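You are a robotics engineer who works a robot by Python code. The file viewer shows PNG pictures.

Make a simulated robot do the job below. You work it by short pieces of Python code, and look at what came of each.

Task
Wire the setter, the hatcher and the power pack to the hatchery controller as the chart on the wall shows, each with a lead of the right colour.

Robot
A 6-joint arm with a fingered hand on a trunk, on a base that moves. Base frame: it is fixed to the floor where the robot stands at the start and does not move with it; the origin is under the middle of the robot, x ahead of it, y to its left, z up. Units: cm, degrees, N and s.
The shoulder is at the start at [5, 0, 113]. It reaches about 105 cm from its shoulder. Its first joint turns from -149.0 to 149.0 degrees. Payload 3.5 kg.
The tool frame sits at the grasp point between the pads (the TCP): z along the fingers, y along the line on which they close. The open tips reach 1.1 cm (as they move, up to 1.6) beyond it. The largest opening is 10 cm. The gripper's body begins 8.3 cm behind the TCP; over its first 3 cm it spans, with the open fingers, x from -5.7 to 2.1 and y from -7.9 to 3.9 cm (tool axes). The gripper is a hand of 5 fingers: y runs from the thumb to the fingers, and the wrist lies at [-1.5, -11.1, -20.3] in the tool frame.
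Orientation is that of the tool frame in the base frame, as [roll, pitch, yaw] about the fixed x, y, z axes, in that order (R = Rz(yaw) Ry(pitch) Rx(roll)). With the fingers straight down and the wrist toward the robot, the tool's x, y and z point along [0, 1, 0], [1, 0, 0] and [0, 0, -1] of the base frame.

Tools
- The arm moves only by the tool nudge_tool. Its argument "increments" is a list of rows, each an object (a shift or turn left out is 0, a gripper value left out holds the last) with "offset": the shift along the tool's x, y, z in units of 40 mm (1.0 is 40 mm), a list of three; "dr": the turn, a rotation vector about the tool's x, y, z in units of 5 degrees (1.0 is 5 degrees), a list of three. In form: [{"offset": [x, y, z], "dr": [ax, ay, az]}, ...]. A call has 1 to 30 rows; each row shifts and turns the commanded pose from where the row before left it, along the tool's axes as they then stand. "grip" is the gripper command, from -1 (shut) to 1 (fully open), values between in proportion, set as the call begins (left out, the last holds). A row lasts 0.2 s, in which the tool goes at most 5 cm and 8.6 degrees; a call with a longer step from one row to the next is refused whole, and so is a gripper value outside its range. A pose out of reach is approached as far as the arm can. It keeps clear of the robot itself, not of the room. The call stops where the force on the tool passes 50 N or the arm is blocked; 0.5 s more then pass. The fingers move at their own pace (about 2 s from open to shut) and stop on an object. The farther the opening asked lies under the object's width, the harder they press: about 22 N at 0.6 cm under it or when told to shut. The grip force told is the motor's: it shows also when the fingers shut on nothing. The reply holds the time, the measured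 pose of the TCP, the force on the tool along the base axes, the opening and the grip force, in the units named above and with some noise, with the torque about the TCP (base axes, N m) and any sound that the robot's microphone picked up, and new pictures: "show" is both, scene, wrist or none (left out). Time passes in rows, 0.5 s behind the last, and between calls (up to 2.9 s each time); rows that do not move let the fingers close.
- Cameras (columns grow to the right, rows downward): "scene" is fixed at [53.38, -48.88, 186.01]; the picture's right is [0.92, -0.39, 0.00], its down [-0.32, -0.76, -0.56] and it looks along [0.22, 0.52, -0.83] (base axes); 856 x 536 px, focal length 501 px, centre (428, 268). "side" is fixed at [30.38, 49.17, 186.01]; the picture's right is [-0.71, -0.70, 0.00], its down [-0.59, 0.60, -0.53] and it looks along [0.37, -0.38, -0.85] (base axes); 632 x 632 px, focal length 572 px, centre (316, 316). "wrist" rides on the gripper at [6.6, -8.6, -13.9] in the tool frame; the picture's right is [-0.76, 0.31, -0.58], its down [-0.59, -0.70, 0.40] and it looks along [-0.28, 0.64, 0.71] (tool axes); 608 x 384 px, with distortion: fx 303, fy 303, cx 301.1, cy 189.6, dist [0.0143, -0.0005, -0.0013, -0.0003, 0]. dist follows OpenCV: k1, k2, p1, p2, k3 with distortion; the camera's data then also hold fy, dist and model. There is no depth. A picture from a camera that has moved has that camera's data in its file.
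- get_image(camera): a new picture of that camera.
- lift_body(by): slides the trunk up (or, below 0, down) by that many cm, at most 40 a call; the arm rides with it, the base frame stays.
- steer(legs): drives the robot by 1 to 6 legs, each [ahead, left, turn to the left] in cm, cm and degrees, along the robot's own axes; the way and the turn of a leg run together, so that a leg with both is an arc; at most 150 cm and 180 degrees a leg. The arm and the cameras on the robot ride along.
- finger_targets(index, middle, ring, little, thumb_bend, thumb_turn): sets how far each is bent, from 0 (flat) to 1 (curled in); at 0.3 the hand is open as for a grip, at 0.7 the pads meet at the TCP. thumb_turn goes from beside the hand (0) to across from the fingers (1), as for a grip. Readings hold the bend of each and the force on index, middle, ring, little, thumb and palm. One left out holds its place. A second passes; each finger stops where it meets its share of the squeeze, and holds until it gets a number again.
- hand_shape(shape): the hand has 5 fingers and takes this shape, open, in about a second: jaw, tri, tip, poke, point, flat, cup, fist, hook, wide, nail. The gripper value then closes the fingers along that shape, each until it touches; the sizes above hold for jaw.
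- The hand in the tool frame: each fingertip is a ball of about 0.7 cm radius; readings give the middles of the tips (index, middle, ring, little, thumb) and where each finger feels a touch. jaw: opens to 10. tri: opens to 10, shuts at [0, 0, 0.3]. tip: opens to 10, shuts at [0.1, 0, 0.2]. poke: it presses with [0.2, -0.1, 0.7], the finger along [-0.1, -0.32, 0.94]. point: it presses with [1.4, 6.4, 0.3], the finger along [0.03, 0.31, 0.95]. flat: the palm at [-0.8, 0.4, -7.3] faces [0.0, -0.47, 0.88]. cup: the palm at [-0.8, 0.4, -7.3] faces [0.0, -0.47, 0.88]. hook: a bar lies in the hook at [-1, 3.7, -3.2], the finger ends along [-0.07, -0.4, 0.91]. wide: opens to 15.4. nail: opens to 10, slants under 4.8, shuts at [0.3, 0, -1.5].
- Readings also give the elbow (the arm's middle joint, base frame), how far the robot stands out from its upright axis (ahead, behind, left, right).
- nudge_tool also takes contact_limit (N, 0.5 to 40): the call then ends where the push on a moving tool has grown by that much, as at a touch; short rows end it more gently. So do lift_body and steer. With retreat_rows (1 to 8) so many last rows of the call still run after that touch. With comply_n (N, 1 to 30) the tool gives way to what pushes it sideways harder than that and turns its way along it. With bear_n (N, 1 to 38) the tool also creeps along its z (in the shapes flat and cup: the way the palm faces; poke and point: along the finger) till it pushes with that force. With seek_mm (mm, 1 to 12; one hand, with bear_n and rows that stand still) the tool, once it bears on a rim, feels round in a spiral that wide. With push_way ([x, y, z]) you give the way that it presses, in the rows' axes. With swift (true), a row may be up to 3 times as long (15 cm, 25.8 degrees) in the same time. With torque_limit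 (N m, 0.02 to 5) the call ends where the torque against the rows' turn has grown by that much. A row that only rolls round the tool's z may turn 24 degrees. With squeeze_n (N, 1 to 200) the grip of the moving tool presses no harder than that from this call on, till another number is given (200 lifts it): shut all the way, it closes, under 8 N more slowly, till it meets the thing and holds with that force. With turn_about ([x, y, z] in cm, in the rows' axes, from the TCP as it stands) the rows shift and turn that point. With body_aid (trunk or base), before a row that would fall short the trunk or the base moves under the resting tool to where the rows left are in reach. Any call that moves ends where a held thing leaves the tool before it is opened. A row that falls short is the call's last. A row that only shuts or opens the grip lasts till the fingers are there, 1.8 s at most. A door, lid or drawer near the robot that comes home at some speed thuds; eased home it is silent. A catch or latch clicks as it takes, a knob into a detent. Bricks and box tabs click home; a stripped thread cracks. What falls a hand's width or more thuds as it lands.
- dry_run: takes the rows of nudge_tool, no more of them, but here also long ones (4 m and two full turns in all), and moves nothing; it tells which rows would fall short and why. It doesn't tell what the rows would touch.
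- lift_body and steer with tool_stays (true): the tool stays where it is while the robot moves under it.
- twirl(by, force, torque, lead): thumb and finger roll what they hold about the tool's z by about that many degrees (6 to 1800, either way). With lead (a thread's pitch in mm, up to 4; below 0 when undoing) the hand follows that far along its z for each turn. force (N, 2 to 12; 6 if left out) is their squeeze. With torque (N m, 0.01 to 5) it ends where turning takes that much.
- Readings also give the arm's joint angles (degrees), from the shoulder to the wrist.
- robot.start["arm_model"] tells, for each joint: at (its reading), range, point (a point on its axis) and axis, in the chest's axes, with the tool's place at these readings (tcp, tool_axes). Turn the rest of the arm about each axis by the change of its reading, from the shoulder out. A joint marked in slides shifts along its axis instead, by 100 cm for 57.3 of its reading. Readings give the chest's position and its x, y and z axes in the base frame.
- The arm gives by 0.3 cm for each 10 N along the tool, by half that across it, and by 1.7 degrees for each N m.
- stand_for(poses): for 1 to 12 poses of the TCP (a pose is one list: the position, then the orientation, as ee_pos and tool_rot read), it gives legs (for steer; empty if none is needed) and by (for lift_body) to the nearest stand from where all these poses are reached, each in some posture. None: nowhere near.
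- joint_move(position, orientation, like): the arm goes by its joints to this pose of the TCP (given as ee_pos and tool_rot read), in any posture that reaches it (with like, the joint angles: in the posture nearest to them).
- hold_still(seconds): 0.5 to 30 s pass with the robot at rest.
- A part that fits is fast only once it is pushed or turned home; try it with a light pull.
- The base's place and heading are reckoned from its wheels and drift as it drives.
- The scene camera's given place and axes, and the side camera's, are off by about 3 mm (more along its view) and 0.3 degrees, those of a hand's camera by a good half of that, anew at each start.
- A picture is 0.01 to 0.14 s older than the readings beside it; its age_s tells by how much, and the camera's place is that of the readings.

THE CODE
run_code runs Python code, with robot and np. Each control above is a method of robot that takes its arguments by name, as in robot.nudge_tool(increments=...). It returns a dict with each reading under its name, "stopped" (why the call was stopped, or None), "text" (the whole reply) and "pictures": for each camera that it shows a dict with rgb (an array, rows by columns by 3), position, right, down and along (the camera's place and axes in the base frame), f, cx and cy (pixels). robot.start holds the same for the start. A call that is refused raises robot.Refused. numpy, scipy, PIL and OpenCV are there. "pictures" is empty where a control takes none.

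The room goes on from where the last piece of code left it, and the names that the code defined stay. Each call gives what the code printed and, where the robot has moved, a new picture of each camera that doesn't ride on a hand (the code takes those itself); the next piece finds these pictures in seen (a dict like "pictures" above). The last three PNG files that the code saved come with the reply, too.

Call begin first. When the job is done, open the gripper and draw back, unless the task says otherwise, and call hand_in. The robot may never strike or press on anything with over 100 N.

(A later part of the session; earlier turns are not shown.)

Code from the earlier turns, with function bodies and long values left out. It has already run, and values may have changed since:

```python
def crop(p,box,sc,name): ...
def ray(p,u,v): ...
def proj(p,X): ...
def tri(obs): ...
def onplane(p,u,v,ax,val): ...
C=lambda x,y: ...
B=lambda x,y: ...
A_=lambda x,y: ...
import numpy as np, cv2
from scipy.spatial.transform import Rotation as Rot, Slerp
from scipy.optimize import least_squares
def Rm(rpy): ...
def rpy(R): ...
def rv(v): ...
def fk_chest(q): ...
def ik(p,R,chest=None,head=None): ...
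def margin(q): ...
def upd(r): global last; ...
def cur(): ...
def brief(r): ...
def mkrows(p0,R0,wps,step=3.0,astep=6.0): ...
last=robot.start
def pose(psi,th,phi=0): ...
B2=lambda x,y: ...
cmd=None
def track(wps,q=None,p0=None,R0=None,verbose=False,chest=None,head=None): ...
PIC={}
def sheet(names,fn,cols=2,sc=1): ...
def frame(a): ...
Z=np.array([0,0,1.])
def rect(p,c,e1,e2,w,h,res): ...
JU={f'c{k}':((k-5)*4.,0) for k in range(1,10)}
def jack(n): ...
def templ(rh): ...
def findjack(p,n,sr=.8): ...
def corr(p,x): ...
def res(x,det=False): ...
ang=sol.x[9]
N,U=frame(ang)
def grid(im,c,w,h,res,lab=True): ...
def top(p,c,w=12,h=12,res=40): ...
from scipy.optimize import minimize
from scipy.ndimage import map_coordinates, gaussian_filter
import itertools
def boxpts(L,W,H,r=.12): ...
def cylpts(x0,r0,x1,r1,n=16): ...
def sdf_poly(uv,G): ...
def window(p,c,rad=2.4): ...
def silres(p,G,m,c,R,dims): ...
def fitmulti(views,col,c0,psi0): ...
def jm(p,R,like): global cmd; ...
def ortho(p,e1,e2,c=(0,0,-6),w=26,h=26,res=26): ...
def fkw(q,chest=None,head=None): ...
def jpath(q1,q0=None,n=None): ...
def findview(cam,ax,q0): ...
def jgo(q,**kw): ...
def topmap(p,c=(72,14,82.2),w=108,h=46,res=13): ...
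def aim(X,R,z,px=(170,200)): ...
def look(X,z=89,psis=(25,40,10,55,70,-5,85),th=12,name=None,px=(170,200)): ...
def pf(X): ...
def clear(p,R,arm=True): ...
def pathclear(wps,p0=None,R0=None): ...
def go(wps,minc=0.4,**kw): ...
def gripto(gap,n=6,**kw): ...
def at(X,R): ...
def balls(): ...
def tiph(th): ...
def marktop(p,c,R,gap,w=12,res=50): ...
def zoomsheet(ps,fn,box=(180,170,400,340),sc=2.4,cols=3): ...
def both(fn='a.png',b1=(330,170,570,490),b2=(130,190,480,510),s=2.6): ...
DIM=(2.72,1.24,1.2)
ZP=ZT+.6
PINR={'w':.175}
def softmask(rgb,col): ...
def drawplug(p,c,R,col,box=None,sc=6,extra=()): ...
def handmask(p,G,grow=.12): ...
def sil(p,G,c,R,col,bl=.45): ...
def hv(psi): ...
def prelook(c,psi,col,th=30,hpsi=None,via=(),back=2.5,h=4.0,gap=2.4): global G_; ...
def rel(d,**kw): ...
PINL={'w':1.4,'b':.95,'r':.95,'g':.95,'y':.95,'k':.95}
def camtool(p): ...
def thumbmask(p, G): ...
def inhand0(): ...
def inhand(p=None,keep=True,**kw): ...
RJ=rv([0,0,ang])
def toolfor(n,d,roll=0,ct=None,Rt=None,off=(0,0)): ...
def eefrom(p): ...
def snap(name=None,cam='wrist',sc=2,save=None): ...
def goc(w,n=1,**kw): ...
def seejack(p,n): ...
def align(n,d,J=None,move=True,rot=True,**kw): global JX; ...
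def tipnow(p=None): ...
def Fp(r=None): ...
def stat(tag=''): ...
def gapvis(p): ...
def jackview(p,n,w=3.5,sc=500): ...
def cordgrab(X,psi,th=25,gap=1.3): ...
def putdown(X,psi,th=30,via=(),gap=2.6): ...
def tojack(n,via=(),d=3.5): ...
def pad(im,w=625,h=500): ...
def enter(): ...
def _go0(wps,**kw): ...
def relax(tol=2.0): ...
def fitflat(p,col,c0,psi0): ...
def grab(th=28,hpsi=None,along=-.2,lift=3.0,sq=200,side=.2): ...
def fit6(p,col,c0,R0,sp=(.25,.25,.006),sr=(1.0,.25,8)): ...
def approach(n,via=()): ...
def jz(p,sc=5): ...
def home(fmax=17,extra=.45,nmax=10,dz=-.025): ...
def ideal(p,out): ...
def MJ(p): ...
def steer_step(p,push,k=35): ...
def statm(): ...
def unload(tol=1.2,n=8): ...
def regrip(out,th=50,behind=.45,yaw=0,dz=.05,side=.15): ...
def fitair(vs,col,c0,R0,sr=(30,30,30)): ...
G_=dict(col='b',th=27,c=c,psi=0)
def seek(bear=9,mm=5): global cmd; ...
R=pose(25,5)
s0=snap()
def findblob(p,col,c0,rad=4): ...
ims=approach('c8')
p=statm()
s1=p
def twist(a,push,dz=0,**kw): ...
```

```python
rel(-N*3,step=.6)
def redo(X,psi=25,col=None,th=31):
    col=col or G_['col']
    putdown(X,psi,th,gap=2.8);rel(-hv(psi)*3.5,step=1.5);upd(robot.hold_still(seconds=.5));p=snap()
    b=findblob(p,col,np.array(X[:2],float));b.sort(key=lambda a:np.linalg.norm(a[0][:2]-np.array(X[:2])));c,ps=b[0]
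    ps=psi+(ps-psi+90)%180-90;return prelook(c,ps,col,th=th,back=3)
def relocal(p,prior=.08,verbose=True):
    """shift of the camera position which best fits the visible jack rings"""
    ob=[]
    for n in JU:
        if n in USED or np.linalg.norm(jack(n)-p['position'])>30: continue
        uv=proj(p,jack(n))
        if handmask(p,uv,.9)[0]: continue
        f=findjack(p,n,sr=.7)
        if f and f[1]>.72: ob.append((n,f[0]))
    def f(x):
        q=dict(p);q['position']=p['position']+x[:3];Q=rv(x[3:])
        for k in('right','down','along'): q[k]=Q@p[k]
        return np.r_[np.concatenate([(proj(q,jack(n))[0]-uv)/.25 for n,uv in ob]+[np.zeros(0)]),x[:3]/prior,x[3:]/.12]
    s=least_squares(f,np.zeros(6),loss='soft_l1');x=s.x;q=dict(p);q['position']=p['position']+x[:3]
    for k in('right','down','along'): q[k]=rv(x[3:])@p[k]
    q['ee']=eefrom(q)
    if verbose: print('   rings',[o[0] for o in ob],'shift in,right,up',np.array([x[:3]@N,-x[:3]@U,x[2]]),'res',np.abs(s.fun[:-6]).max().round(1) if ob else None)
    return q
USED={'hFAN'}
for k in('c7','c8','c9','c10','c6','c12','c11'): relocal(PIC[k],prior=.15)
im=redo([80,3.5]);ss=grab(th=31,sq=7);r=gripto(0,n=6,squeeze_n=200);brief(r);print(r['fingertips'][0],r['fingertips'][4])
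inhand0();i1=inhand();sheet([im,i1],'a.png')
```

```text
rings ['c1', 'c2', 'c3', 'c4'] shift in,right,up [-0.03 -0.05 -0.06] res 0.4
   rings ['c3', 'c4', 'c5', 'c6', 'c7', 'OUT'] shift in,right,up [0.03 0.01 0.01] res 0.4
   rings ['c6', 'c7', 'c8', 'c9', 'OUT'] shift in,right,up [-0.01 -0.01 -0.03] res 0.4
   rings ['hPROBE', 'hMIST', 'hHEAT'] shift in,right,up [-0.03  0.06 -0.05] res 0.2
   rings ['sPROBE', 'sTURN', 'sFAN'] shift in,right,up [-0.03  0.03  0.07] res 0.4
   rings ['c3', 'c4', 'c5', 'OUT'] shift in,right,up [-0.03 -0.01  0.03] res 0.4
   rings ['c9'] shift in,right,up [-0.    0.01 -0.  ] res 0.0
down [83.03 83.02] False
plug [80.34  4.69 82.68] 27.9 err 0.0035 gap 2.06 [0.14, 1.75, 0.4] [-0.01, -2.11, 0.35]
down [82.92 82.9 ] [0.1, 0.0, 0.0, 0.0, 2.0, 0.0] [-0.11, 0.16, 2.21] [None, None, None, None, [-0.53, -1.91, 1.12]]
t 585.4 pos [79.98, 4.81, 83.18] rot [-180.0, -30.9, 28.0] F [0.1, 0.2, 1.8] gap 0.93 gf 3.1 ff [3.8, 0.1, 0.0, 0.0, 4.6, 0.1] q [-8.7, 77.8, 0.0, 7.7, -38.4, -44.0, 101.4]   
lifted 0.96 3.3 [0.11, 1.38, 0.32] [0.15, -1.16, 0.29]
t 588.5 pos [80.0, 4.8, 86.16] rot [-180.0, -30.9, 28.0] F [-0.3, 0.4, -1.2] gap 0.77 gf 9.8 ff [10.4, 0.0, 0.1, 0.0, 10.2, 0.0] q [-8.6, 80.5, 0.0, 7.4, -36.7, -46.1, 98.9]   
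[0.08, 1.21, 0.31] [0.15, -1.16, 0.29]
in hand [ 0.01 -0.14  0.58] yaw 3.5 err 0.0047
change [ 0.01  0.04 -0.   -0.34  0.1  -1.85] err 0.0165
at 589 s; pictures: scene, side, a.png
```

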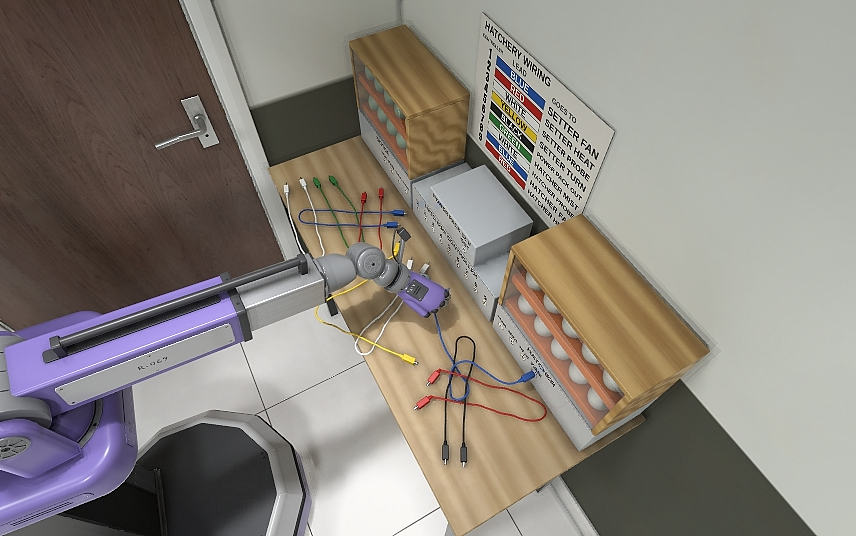

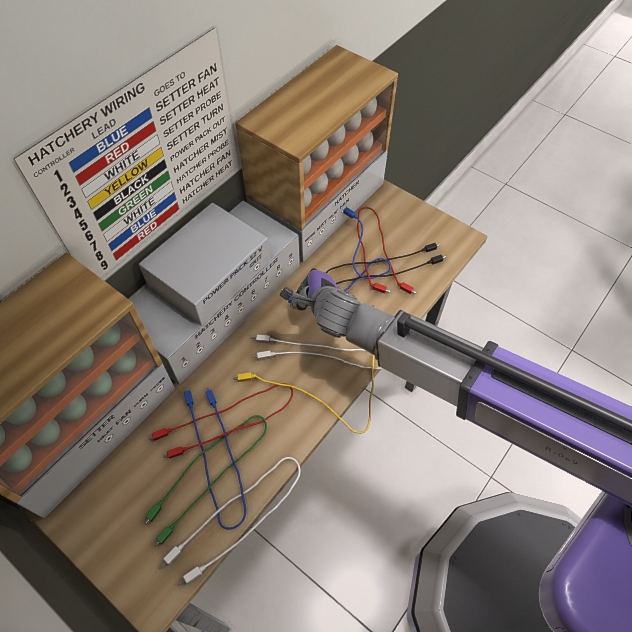

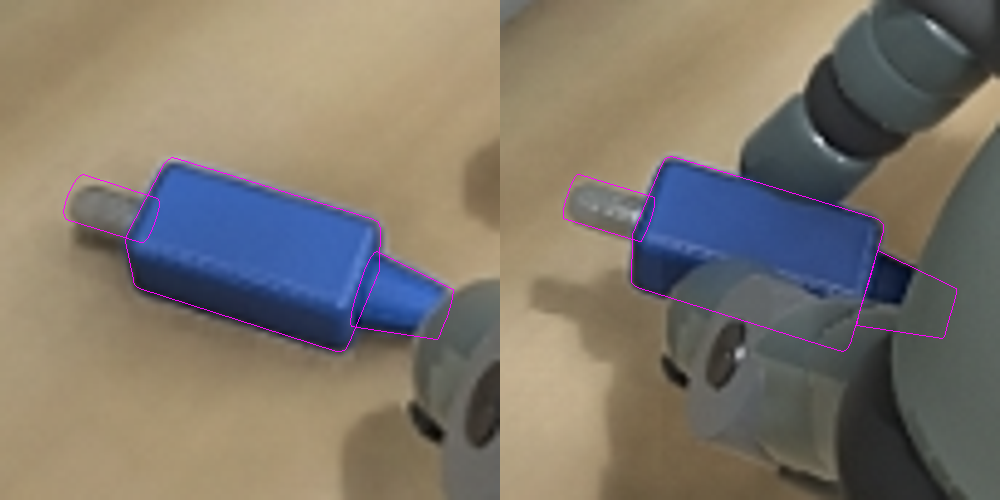

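```python
def measure(n,verbose=True,**kw):
    global JX
    upd(robot.hold_still(seconds=.5));p0=snap('al');p=relocal(p0,verbose=verbose);e,R=p['ee']
    c,Rr,x,err=fit6(p,G_['col'],G_['ct'],G_['Rt'],**kw);G_['c1'],G_['R1']=c,Rr
    J=jack(n);f=findjack(p,n,sr=.5)
    if f and f[1]>.72: J=onplane(p,*f[0],2,J[2])
    tipt=c+Rr[:,0]*(DIM[0]/2+PINL[G_['col']]);tip=e+R@tipt;ax=R@Rr[:,0];d=J-tip
    JX=J-(e-p0['ee'][0])
    print(f'  go in {d@N:.2f} right {-d@U:.2f} up {d[2]:.2f} | yaw {np.degrees(np.arctan2(ax@U,ax@N)):.1f} pitch {np.degrees(np.arcsin(ax[2])):.1f} | shift',x,f'err {err:.3f} score {f[1] if f else 0:.2f} ybias {c[1]-(last["fingertips"][0][1]+last["fingertips"][4][1])/2:.2f}')
    uv=proj(p,J-N*.8)[0];box=(int(uv[0]-45),int(uv[1]-40),int(uv[0]+80),int(uv[1]+60))
    im=drawplug(p,e+R@c,R@Rr,G_['col'],box,5,extra=[J,J-N*(d@N)])
    return d,ax,tipt,im
def correct(m,dist,rot=True):
    d,ax,tipt,_=m;p0,R0=cmd if cmd is not None else cur()
    w=np.cross(ax,N);dR=Rot.from_rotvec(w).as_matrix() if rot else np.eye(3);dl=d-N*dist
    assert np.linalg.norm(w)<.35 and np.linalg.norm(dl)<5
    R1=dR@R0;go((p0+R0@tipt+dl-R1@tipt,R1),step=.6,astep=2,quiet=True,minc=.15,contact_limit=4)
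def approach(n,via=(),first=True):
    if first: tojack(n,via=via)
    m=measure(n,False);correct(m,1.3);m=measure(n,False);correct(m,.55);i1=m[3]
    for i in range(4):
        m=measure(n)
        if np.hypot(m[0]@U,m[0][2])<.08: break
        correct(m,.55,rot=False)
    G_['togo']=m[0]@N;return [i1,m[3]]
def enter(lim=2.2):
    r=rel(N*(G_['togo']+.5),step=.08,contact_limit=lim);return statm()
ims=approach('c8');p=enter();sheet(ims+[jz(p)],'a.png',cols=3,sc=.8)
```

```text
in hand [ 0.01 -0.14  0.58] yaw 3.5 err 0.0047
  go in 3.64 right -0.09 up 0.05 | yaw -0.5 pitch 0.0 | shift [ 0.02 -0.05 -0.   -0.4   0.03 -4.33] err 0.020 score 0.90 ybias -0.23
  go in 1.22 right -0.05 up 0.06 | yaw 1.1 pitch 0.2 | shift [ 0.11  0.01 -0.   -0.85  0.04 -2.7 ] err 0.035 score 0.87 ybias -0.24
   rings ['c7', 'c8', 'c9', 'OUT'] shift in,right,up [-0.02  0.16  0.06] res 0.4
  go in 0.60 right -0.09 up -0.07 | yaw -3.7 pitch -0.0 | shift [ 0.13  0.03 -0.   -0.87  0.04 -6.85] err 0.038 score 0.82 ybias -0.25
   rings ['c7', 'c8', 'c9', 'OUT'] shift in,right,up [-0.03  0.08  0.04] res 0.3
  go in 0.53 right -0.20 up 0.06 | yaw -6.4 pitch 0.0 | shift [ 0.09 -0.04 -0.   -0.62  0.03 -9.59] err 0.032 score 0.83 ybias -0.30
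   rings ['c7', 'c8', 'c9', 'OUT'] shift in,right,up [-0.05  0.17  0.09] res 0.5
  go in 0.58 right 0.07 up -0.01 | yaw -2.8 pitch 0.0 | shift [ 0.02 -0.03 -0.   -0.64  0.01 -5.95] err 0.037 score 0.83 ybias -0.27
  [stop] stopped in row 11: the force on the tool changed by as much as was ask [0.1, -1.5, -0.2]
 tip in,right,up [-0.03  0.02  0.19] F [-0.57  1.21 -0.49] ff 8.9 8.3 gap 0.99
      M pitch,yaw -0.033 0.012 thumb x 0.22 index x 0.12
at 602 s; pictures: scene, side, a.png
```

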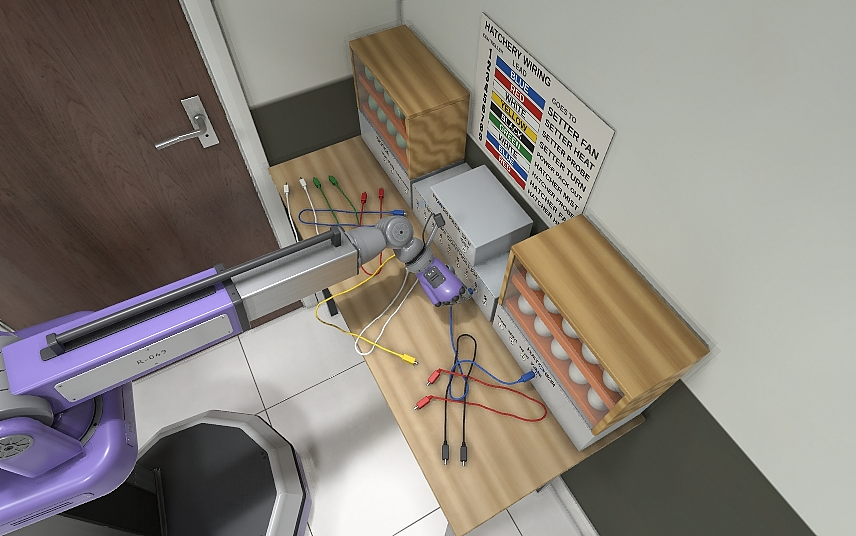

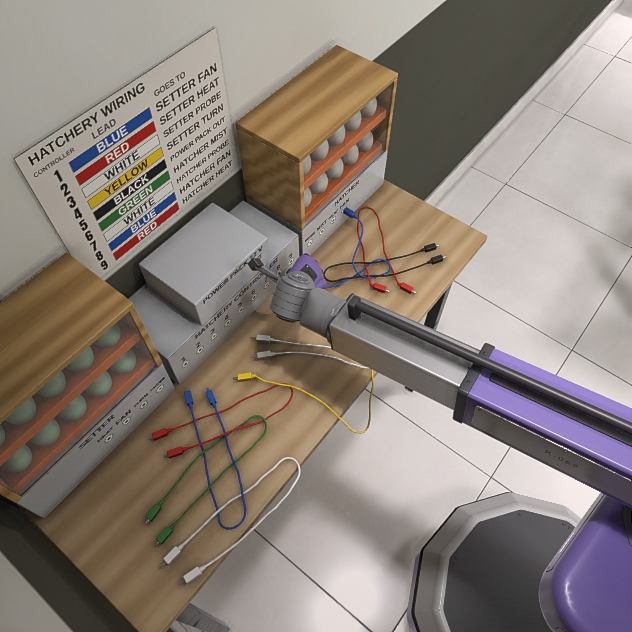

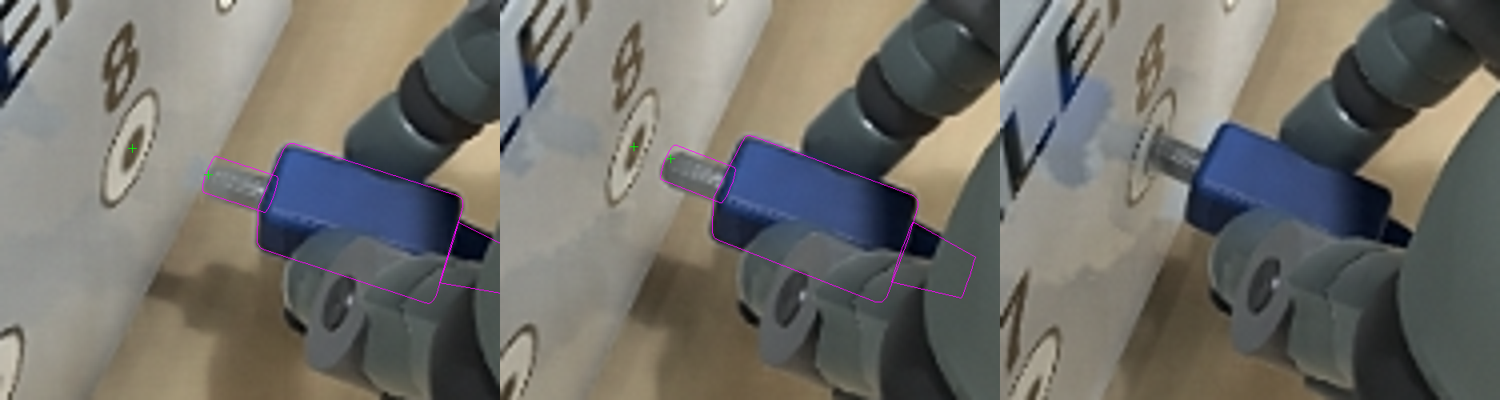

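```python
ps=[]
for i in range(3):
    f=Fp();rel(N*.17-U*np.clip(f[1]*.04,-.08,.08)+Z*np.clip(f[2]*.04,-.08,.08),step=.08);p=statm();ps.append(p)
    if Fp()[0]<-6: break
sheet([jz(p) for p in ps],'a.png',cols=3,sc=.8)
```

```text
tip in,right,up [ 0.19 -0.    0.11] F [-2.55  1.37 -0.14] ff 20.4 19.3 gap 0.64
      M pitch,yaw -0.018 -0.006 thumb x 0.12 index x 0.11
 tip in,right,up [0.24 0.06 0.14] F [-4.35  1.02  0.32] ff 20.4 19.6 gap 0.63
      M pitch,yaw -0.018 0.022 thumb x 0.12 index x 0.11
 tip in,right,up [0.44 0.15 0.06] F [-5.3   0.58  0.38] ff 20.5 19.9 gap 0.63
      M pitch,yaw -0.0 -0.005 thumb x -0.05 index x 0.11
at 607 s; pictures: scene, side, a.png
```

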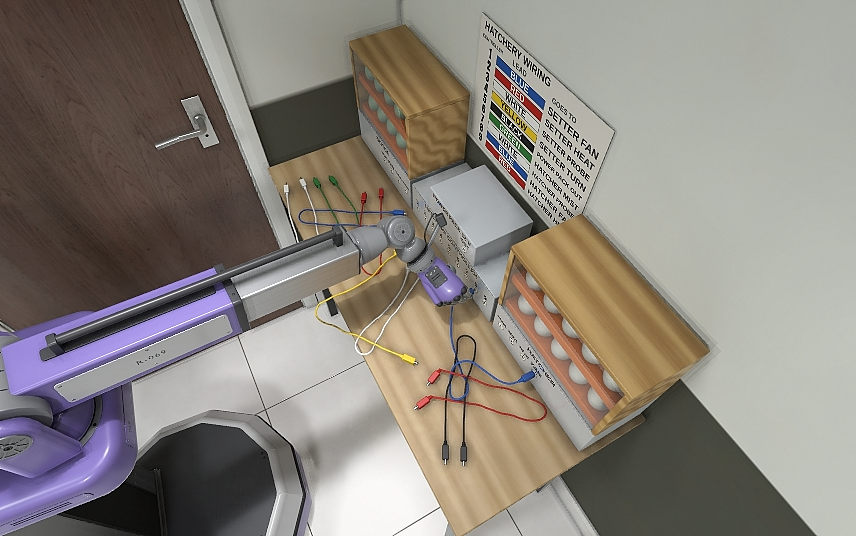

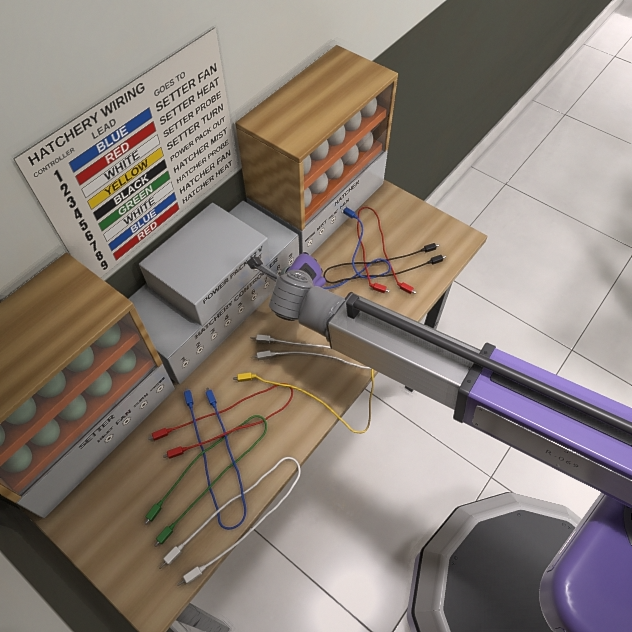

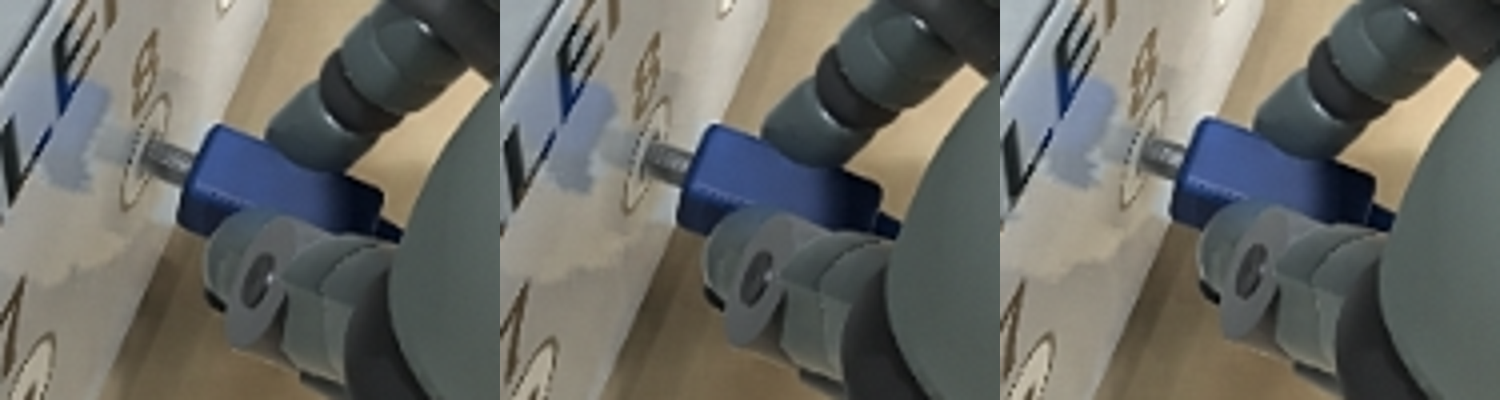

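```python
ps=[]
rel(N*.3-Z*.03,step=.15);p=statm();ps.append(p)
twist([10,0,-10,0],.3,-.03);p=statm();ps.append(p)
twist([10,0,-10,0],.2,-.02);p=statm();ps.append(p)
sheet([jz(p) for p in ps],'a.png',cols=3,sc=.8)
```

```text
tip in,right,up [0.56 0.17 0.24] F [-8.8   0.94  0.1 ] ff 20.6 20.2 gap 0.63
      M pitch,yaw -0.002 -0.004 thumb x -0.08 index x 0.11
 tip in,right,up [ 0.94 -0.11  0.11] F [-8.65 -0.61  1.2 ] ff 20.6 21.0 gap 0.62
      M pitch,yaw -0.028 -0.03 thumb x 0.17 index x 0.11
 tip in,right,up [1.03 0.01 0.31] F [-9.39 -0.97  2.2 ] ff 20.4 21.7 gap 0.58
      M pitch,yaw 0.005 -0.045 thumb x 0.07 index x 0.1
at 615 s; pictures: scene, side, a.png
```

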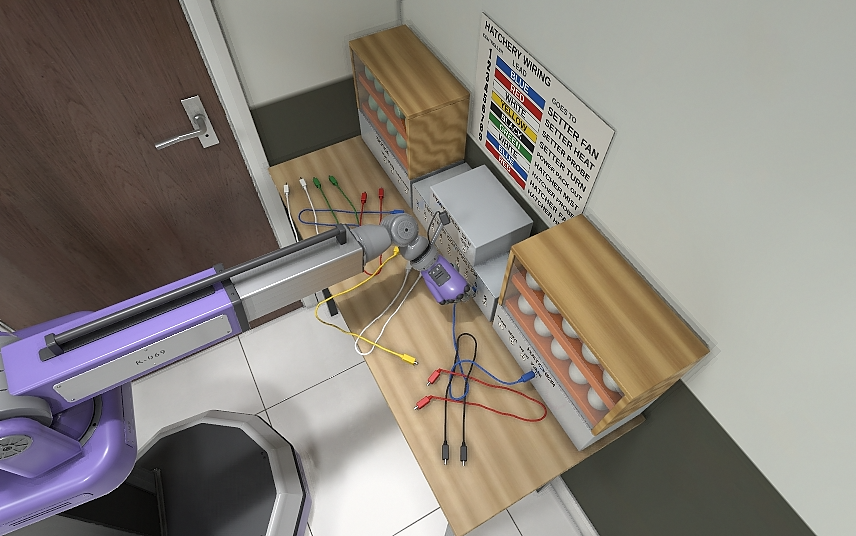

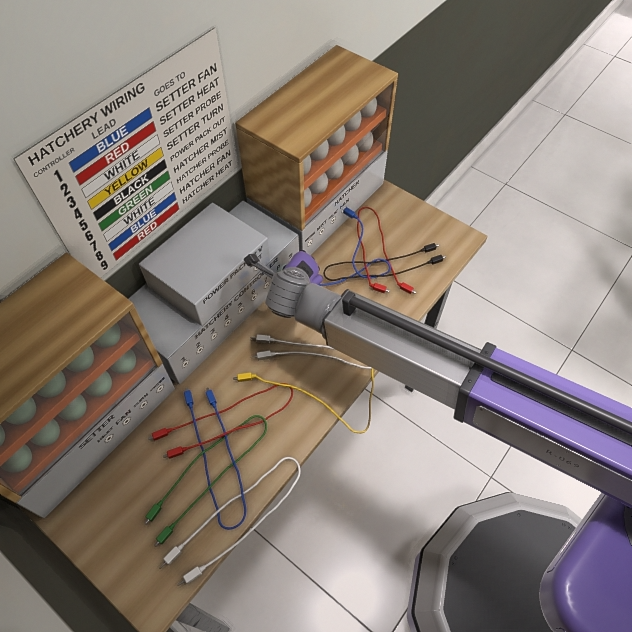

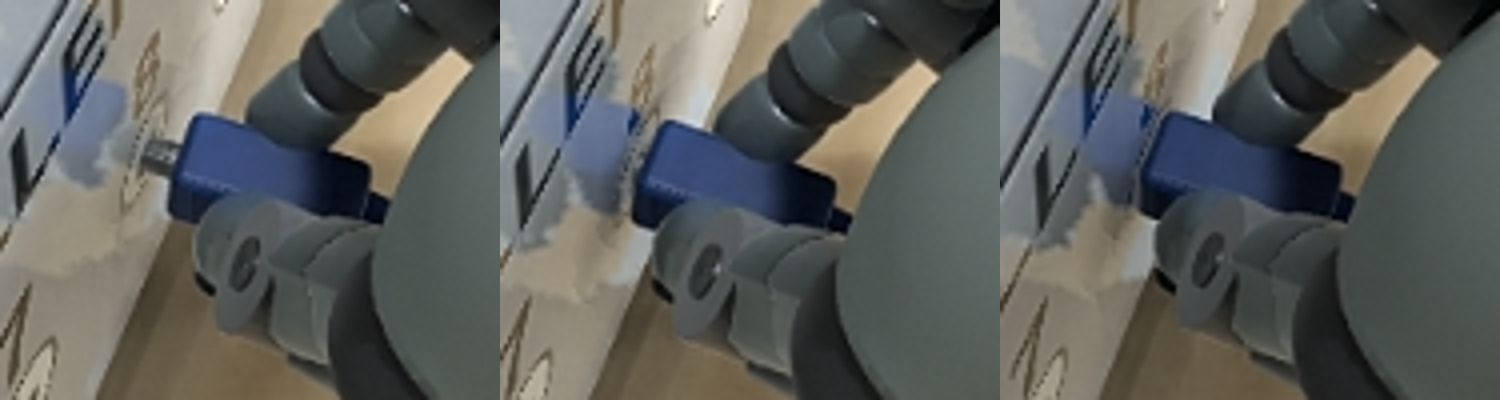

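```python
ps=[]
twist([8,0,-8,0],.25,0);p=statm();ps.append(p)
rel(N*.12,step=.12);p=statm();ps.append(p)
def finish(n,pull=True):
    unload(1.5)
    if pull:
        a=snap();rel(-N*.16,step=.08);b=stat('pull');rel(N*.4,step=.13);stat('again');unload(1.5)
    gripto(2.3,n=6);s2=snap()
    rel(-N*.7+Z*2.2,step=.5,contact_limit=3);USED.add(n)
    return s2
s2=finish('c8');ps.append(s2)
def check(n,R=None):
    go(at(jack(n)-N*6+Z*4.5+U*1.5,pose(ang+5,35) if R is None else R),quiet=True,step=1.5);upd(robot.hold_still(seconds=.5));p=relocal(snap('chk'+n),verbose=False)
    return drawplug(p,jack(n)-N*1.36,RJ,G_['col'])
im=check('c8')
sheet([jz(p) for p in ps]+[pad(im)],'a.png',cols=4,sc=.62)
```

```text
tip in,right,up [1.15 0.16 0.26] F [-13.52   0.28   2.55] ff 21.9 21.6 gap 0.53
      M pitch,yaw -0.06 -0.074 thumb x 0.03 index x 0.1
 tip in,right,up [1.23 0.15 0.25] F [-16.7   -0.55   1.  ] ff 21.2 21.8 gap 0.53
      M pitch,yaw -0.081 -0.078 thumb x 0.02 index x 0.1
unloaded [0.03 0.37 0.77]
pull tip in,right,up [0.88 0.09 0.22] F [2.24 0.06 1.19] ff 19.8 20.1 gap 0.56
again tip in,right,up [1.16 0.15 0.2 ] F [-2.31  2.14  0.92] ff 21.6 19.7 gap 0.6
unloaded [-0.18  1.37  0.31]
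at 635 s; pictures: scene, side, a.png
```

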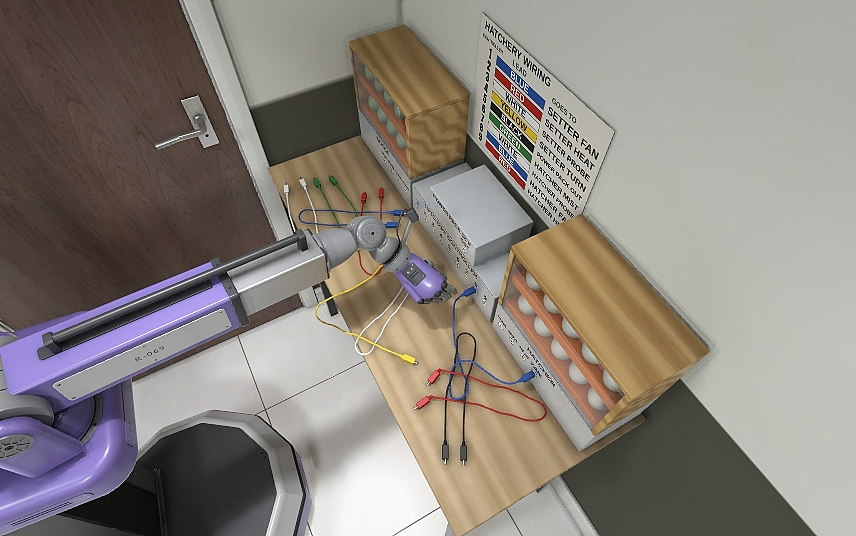

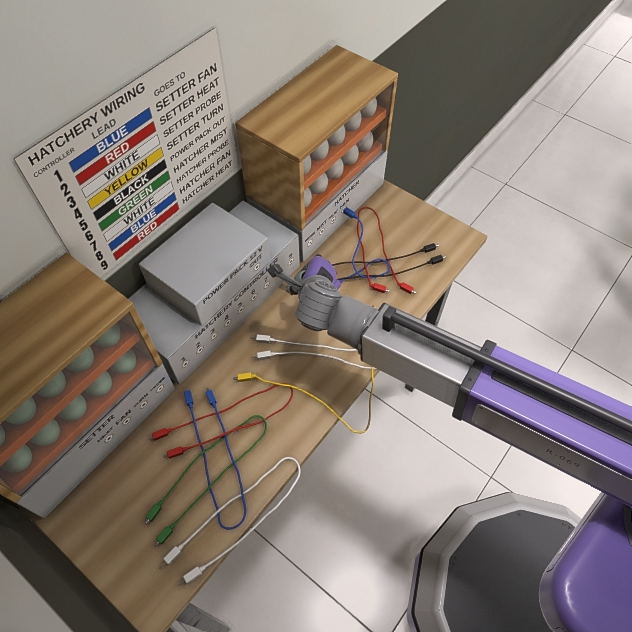

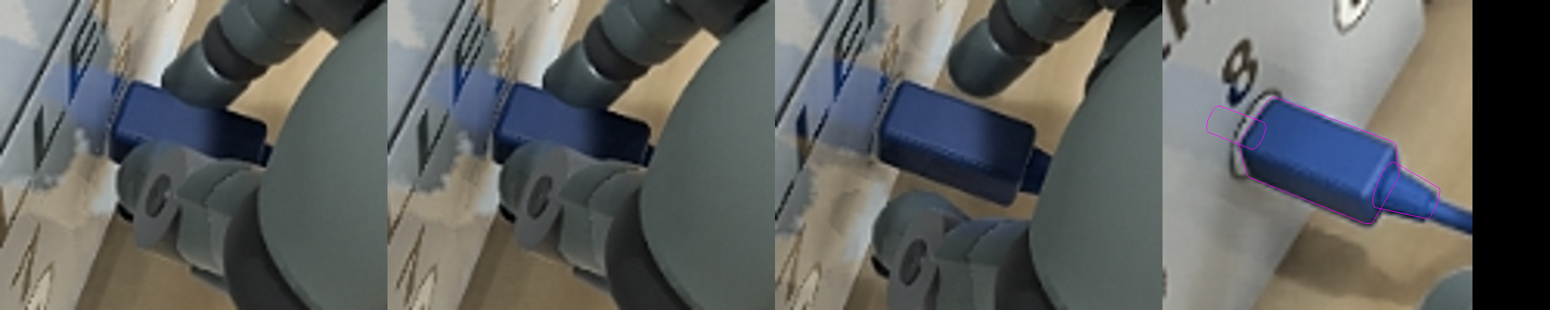

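```python
im=prelook([79.8,15.3],53,'w',th=31,back=3,via=[at([77,9,92],pose(35,31))])
p=PIC['pre'];M=(softmask(p['rgb'],'w')*255).astype(np.uint8)
q=dict(p);q['rgb']=np.stack([M]*3,2)
sheet([im,drawplug(q,G_['c'],rv([0,0,G_['psi']]),'w')],'a.png')
```

```text
plug [79.66 15.01 82.68] 37.6 err 0.016 gap 2.58 [0.0, 1.93, 0.44] [-0.07, -2.01, 0.33]
at 638 s; pictures: scene, side, a.png
```

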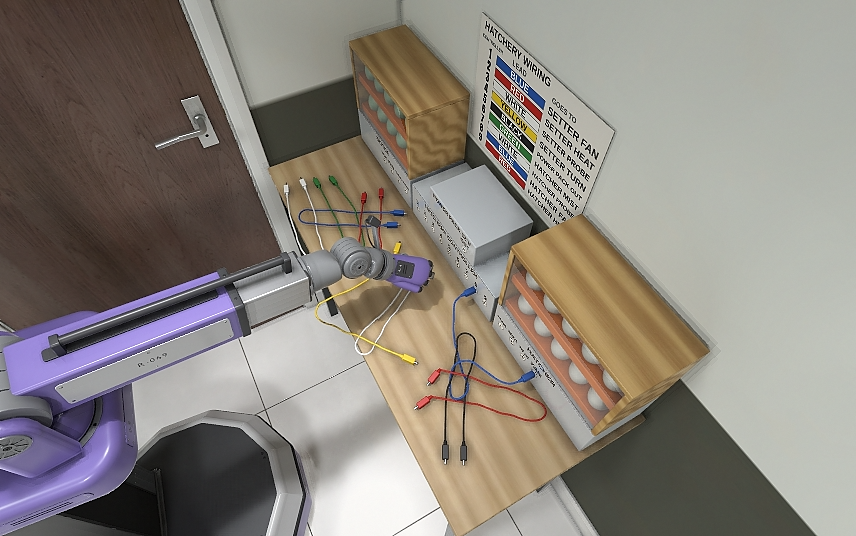

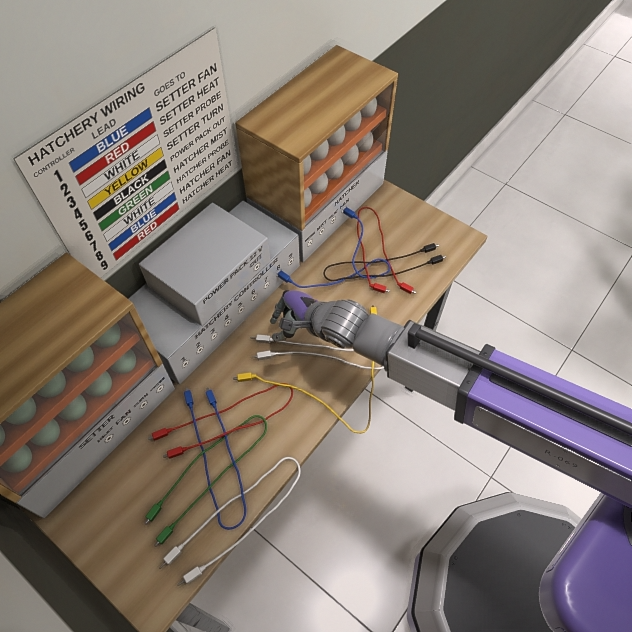

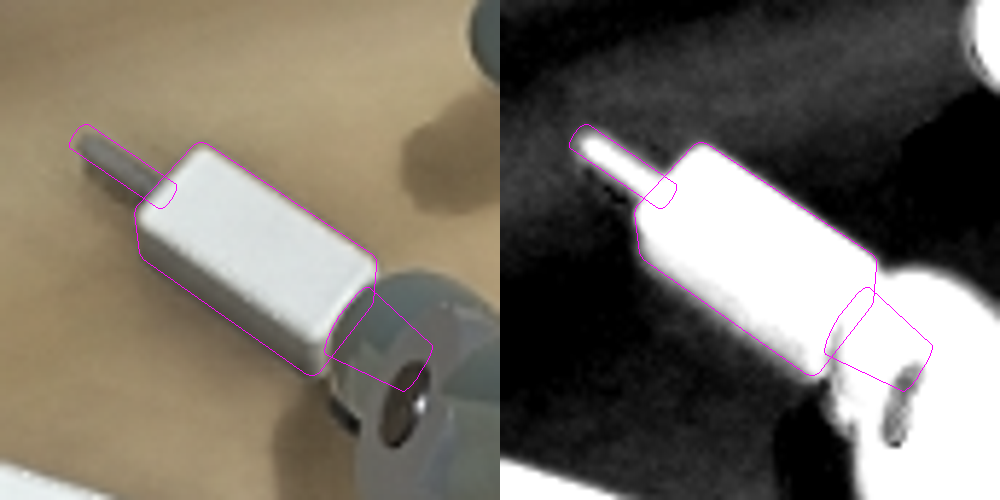

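```python
def outline3d(q,c,R,col):
    """3-D sample points (plug frame) on the visible outline, with image normals and weights"""
    L,W,H=DIM;pl,pr=PINL[col],PINR.get(col,.275);S=[]
    body=boxpts(L-.04,W-.04,H-.04);pin=cylpts(L/2,pr,L/2+pl-pr*.6,pr,24);pin=np.vstack([pin,cylpts(L/2+pl-.02,pr*.4,L/2+pl-pr*.3,pr*.8,24)]);boot=cylpts(-L/2,.43,-L/2-1,.29,24)
    ub=proj(q,c+body@R.T)
    for pts,wt in((body,1),(pin,1.6),(boot,.7)):
        uv=proj(q,c+pts@R.T);h=cv2.convexHull(uv.astype(np.float32),returnPoints=False)[:,0]
        for a,b in zip(h,np.roll(h,-1)):
            e=uv[b]-uv[a];l=np.linalg.norm(e)
            if l<.3: continue
            n=max(1,int(l/.8))
            for t in (np.arange(n)+.5)/n:
                u=uv[a]+e*t
                if pts is not body and sdf_poly(ub,u[None])[0]<1.5: continue
                S.append(np.r_[pts[a]+(pts[b]-pts[a])*t,e[1]/l,-e[0]/l,wt*l/n,u])
    if col=='w':
        a=np.array([L/2-.2,W/2-.07,H/2-.05]);b=a*[-1,1,1];ua,ub_=proj(q,c+np.array([a,b])@R.T);e=ub_-ua;l=np.linalg.norm(e)
        for t in np.linspace(0,1,40): S.append(np.r_[a+(b-a)*t,e[1]/l,-e[0]/l,l/40*.6,ua+e*t])
    S=np.array(S);return S[~handmask(q,S[:,6:8],.0)]
def fitedge(p,col,c0,R0,**kw):
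    q=camtool(p);I=gaussian_filter(p['rgb'].astype(float),(.6,.6,0));S=outline3d(q,c0,R0,col)
    def score(x):
        uv=proj(q,c0+R0@[x[0],x[1],0]+S[:,:3]@(R0@rv([0,0,x[2]*20])).T)
        a=uv+S[:,3:5]*.8;b=uv-S[:,3:5]*.8
        d=np.sqrt(sum((map_coordinates(I[...,k],a.T[::-1],order=1)-map_coordinates(I[...,k],b.T[::-1],order=1))**2 for k in range(3)))
        return -(S[:,5]*np.sqrt(d+1)).sum()/S[:,5].sum()+.02*(x[0]/.2)**2+.02*(x[1]/.3)**2+.02*(x[2]/.4)**2
    g=sorted((score(x),x) for x in itertools.product(np.arange(-.2,.21,.1),np.arange(-.35,.5,.07),np.arange(-.6,.61,.1)))
    best=min((minimize(score,x,method='Nelder-Mead',options=dict(xatol=.003,fatol=1e-3,initial_simplex=np.array(x)+np.vstack([np.zeros(3),np.eye(3)*.05]))) for _,x in g[:3]),key=lambda s:s.fun);x=best.x
    return c0+R0@[x[0],x[1],0],R0@rv([0,0,x[2]*20]),np.array([x[0],x[1],0,0,0,x[2]*20]),best.fun
_fit6=fit6
def fit6(p,col,c0,R0,**kw):
    return fitedge(p,col,c0,R0) if col in 'wk' else _fit6(p,col,c0,R0,**kw)
ss=grab(th=31)
ims=approach('c7',via=[at([79,10,88],pose(25,31))])
sheet([pad(drawplug(camtool(PIC['g2']),G_['ct'],G_['Rt'],'w'))]+ims,'a.png',cols=3,sc=.8)
```

```text
down [82.86 82.96] [0.0, 0.0, 0.0, 0.1, 2.6, 0.0] [0.13, -0.13, 2.39] [None, None, None, None, [-0.47, -2.06, 1.19]]
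t 648.1 pos [79.27, 14.92, 83.19] rot [-179.8, -30.8, 37.6] F [0.7, -0.2, 0.6] gap 0.88 gf 9.5 ff [8.8, 0.1, 0.0, 0.1, 9.8, 0.1] q [-15.8, 77.9, 0.0, 8.0, -36.6, -42.7, 98.3]   
lifted 1.0 10.2 [0.16, 1.18, 0.31] [0.16, -1.13, 0.14]
in hand [-0.08 -0.17  0.54] yaw 1.2 err 0.02
  go in 3.71 right 0.15 up -0.02 | yaw -0.2 pitch 0.1 | shift [-0.01  0.02  0.    0.    0.   -1.3 ] err -7.489 score 0.89 ybias -0.24
  go in 1.20 right -0.02 up 0.09 | yaw -0.3 pitch 0.1 | shift [-0.02  0.02  0.    0.    0.   -1.4 ] err -6.853 score 0.85 ybias -0.24
   rings ['c6', 'c7', 'c9', 'OUT'] shift in,right,up [-0.05  0.22  0.04] res 0.5
  go in 0.42 right -0.00 up 0.04 | yaw 0.3 pitch 0.1 | shift [-0.01  0.02  0.    0.    0.   -1.34] err -7.495 score 0.82 ybias -0.24
at 658 s; pictures: scene, side, a.png
```

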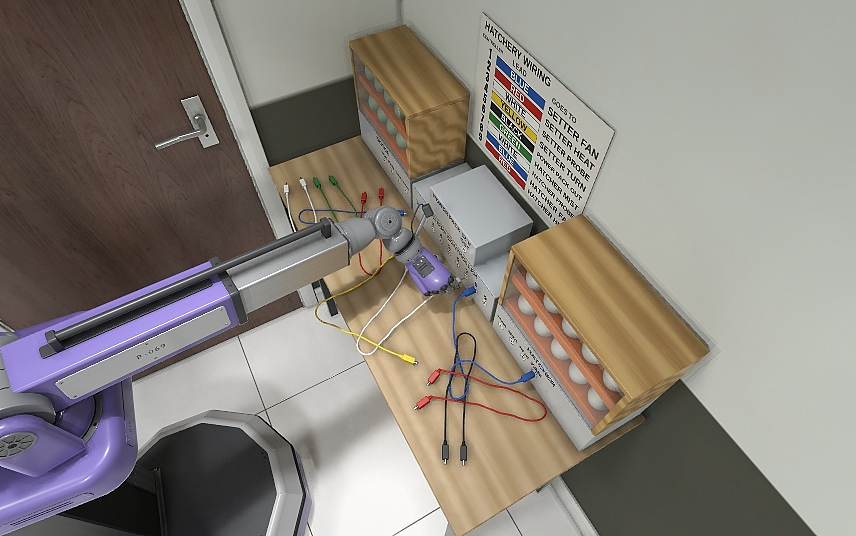

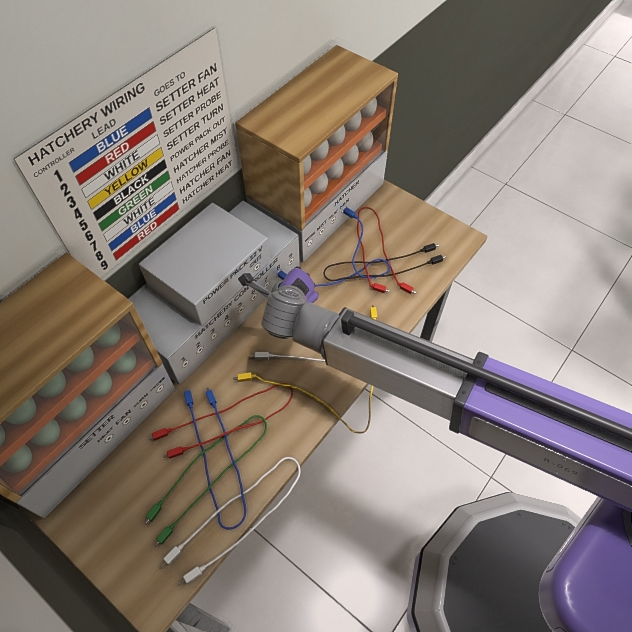

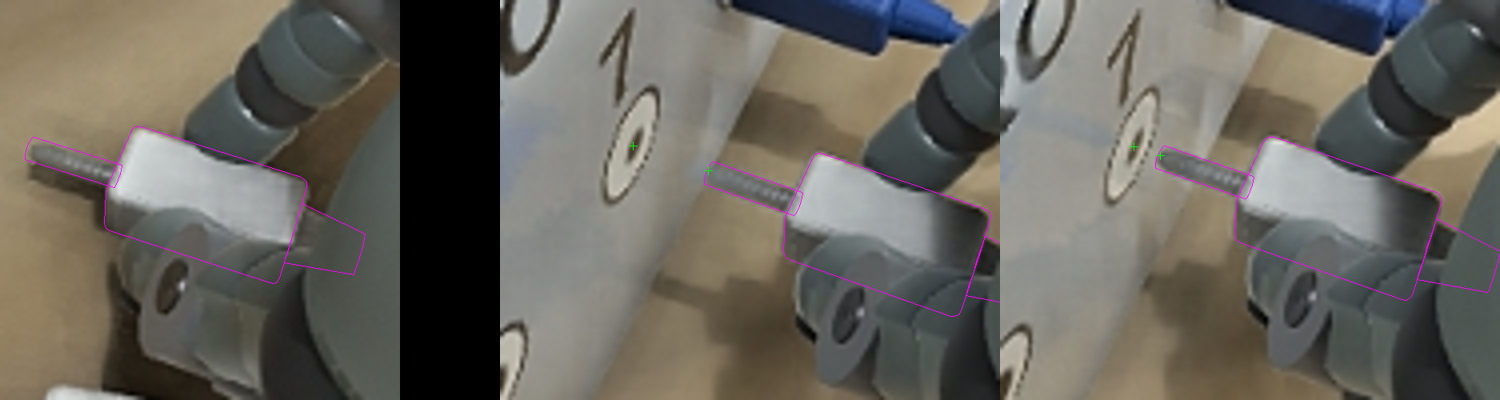

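```python
def enter(lim=2.2):
    r=rel(N*(G_['togo']+.5),step=.08,contact_limit=lim);p=stat();ps=[p]
    for i in range(5):
        f=Fp()
        if f[0]<-4.5: break
        rel(N*.18-U*np.clip(f[1]*.04,-.08,.08)*(abs(f[1])>.7)+Z*np.clip(f[2]*.04,-.08,.08)*(abs(f[2])>.7),step=.09);p=stat();ps.append(p)
    return ps
ps=enter();sheet([jz(p) for p in ps[-3:]],'a.png',cols=3,sc=.8)
```

```text
[stop] stopped in row 12: the force on the tool changed by as much as was ask [-0.8, 0.6, -0.2]
 tip in,right,up [0.17 0.22 0.12] F [-0.4  -0.07  0.48] ff 9.6 9.7 gap 0.53
 tip in,right,up [0.48 0.05 0.07] F [-2.76  0.16  0.39] ff 19.8 20.2 gap 0.81
 tip in,right,up [0.65 0.16 0.08] F [-4.04  0.16  1.  ] ff 20.0 20.1 gap 0.8
 tip in,right,up [0.83 0.1  0.08] F [-4.23  0.   -0.18] ff 19.7 19.9 gap 0.8
 tip in,right,up [0.81 0.2  0.31] F [-5.86 -0.93  0.82] ff 19.5 20.8 gap 0.81
at 667 s; pictures: scene, side, a.png
```

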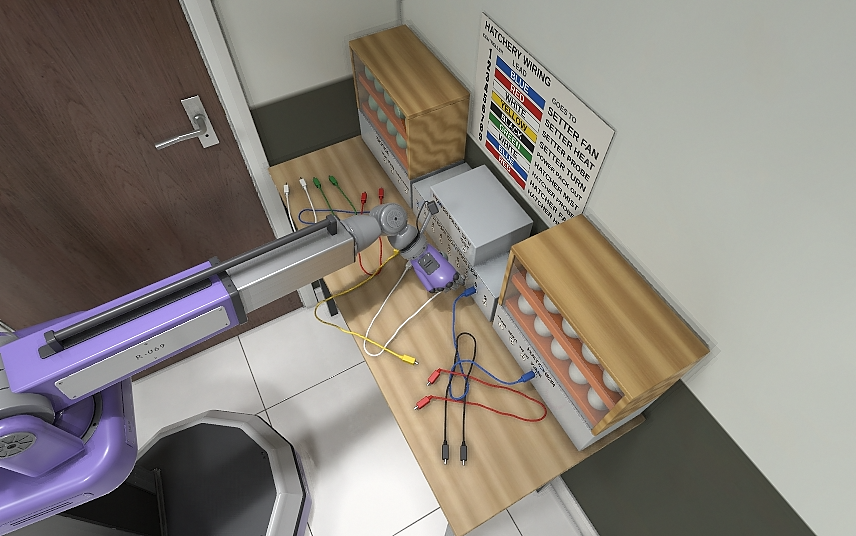

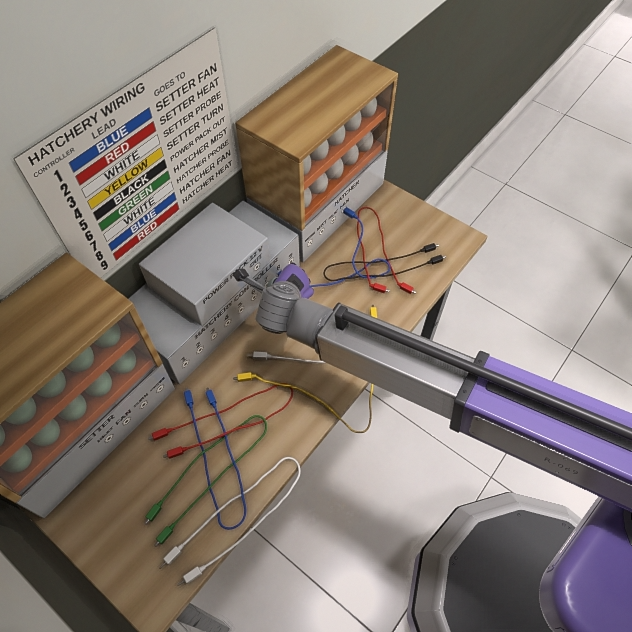

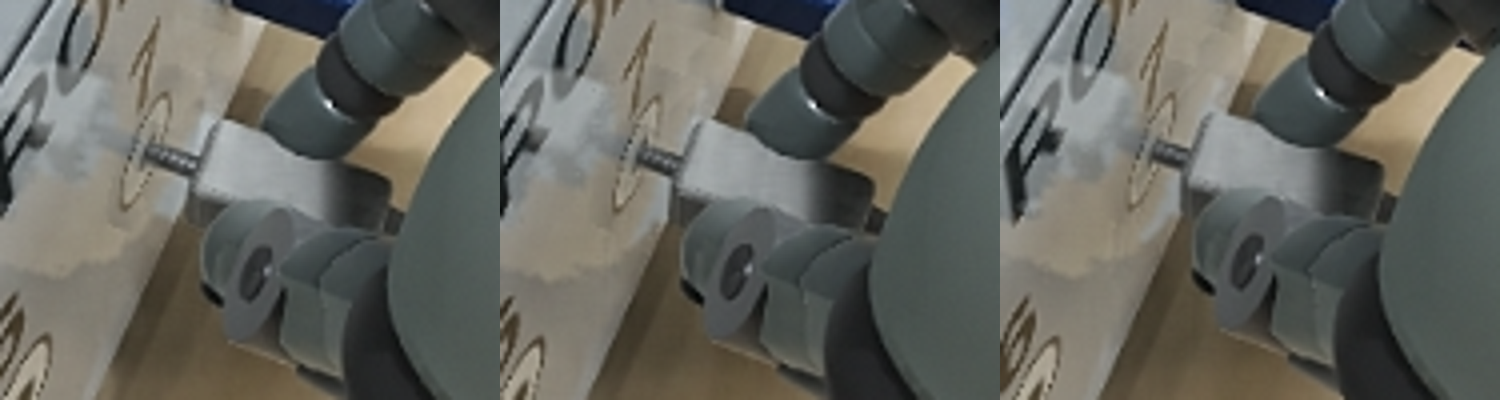

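```python
def seat(amp=9,nmax=7):
    ps=[];L=PINL[G_['col']];f=Fp()
    if f[0]>-7: rel(N*.15-Z*.03,step=.15)
    for i in range(nmax):
        t=tipnow();twist([amp,0,-amp,0],.27,-.035 if i<3 else 0);p=stat();ps.append(p);f=Fp();t=tipnow(p)
        if (f[0]<-12 and t[0]>L+.05) or f[0]<-17 or t[0]>L+.5: break
    return ps
ps=seat();sheet([jz(p) for p in ps[-3:]],'a.png',cols=3,sc=.8)
```

```text
tip in,right,up [1.25 0.24 0.19] F [-8.73 -1.83  1.18] ff 19.4 21.4 gap 0.81
 tip in,right,up [1.52 0.19 0.07] F [-7.62 -0.62  2.58] ff 20.2 20.9 gap 0.81
 tip in,right,up [1.62 0.18 0.16] F [-13.77  -1.17   1.71] ff 20.3 21.7 gap 0.81
at 678 s; pictures: scene, side, a.png
```

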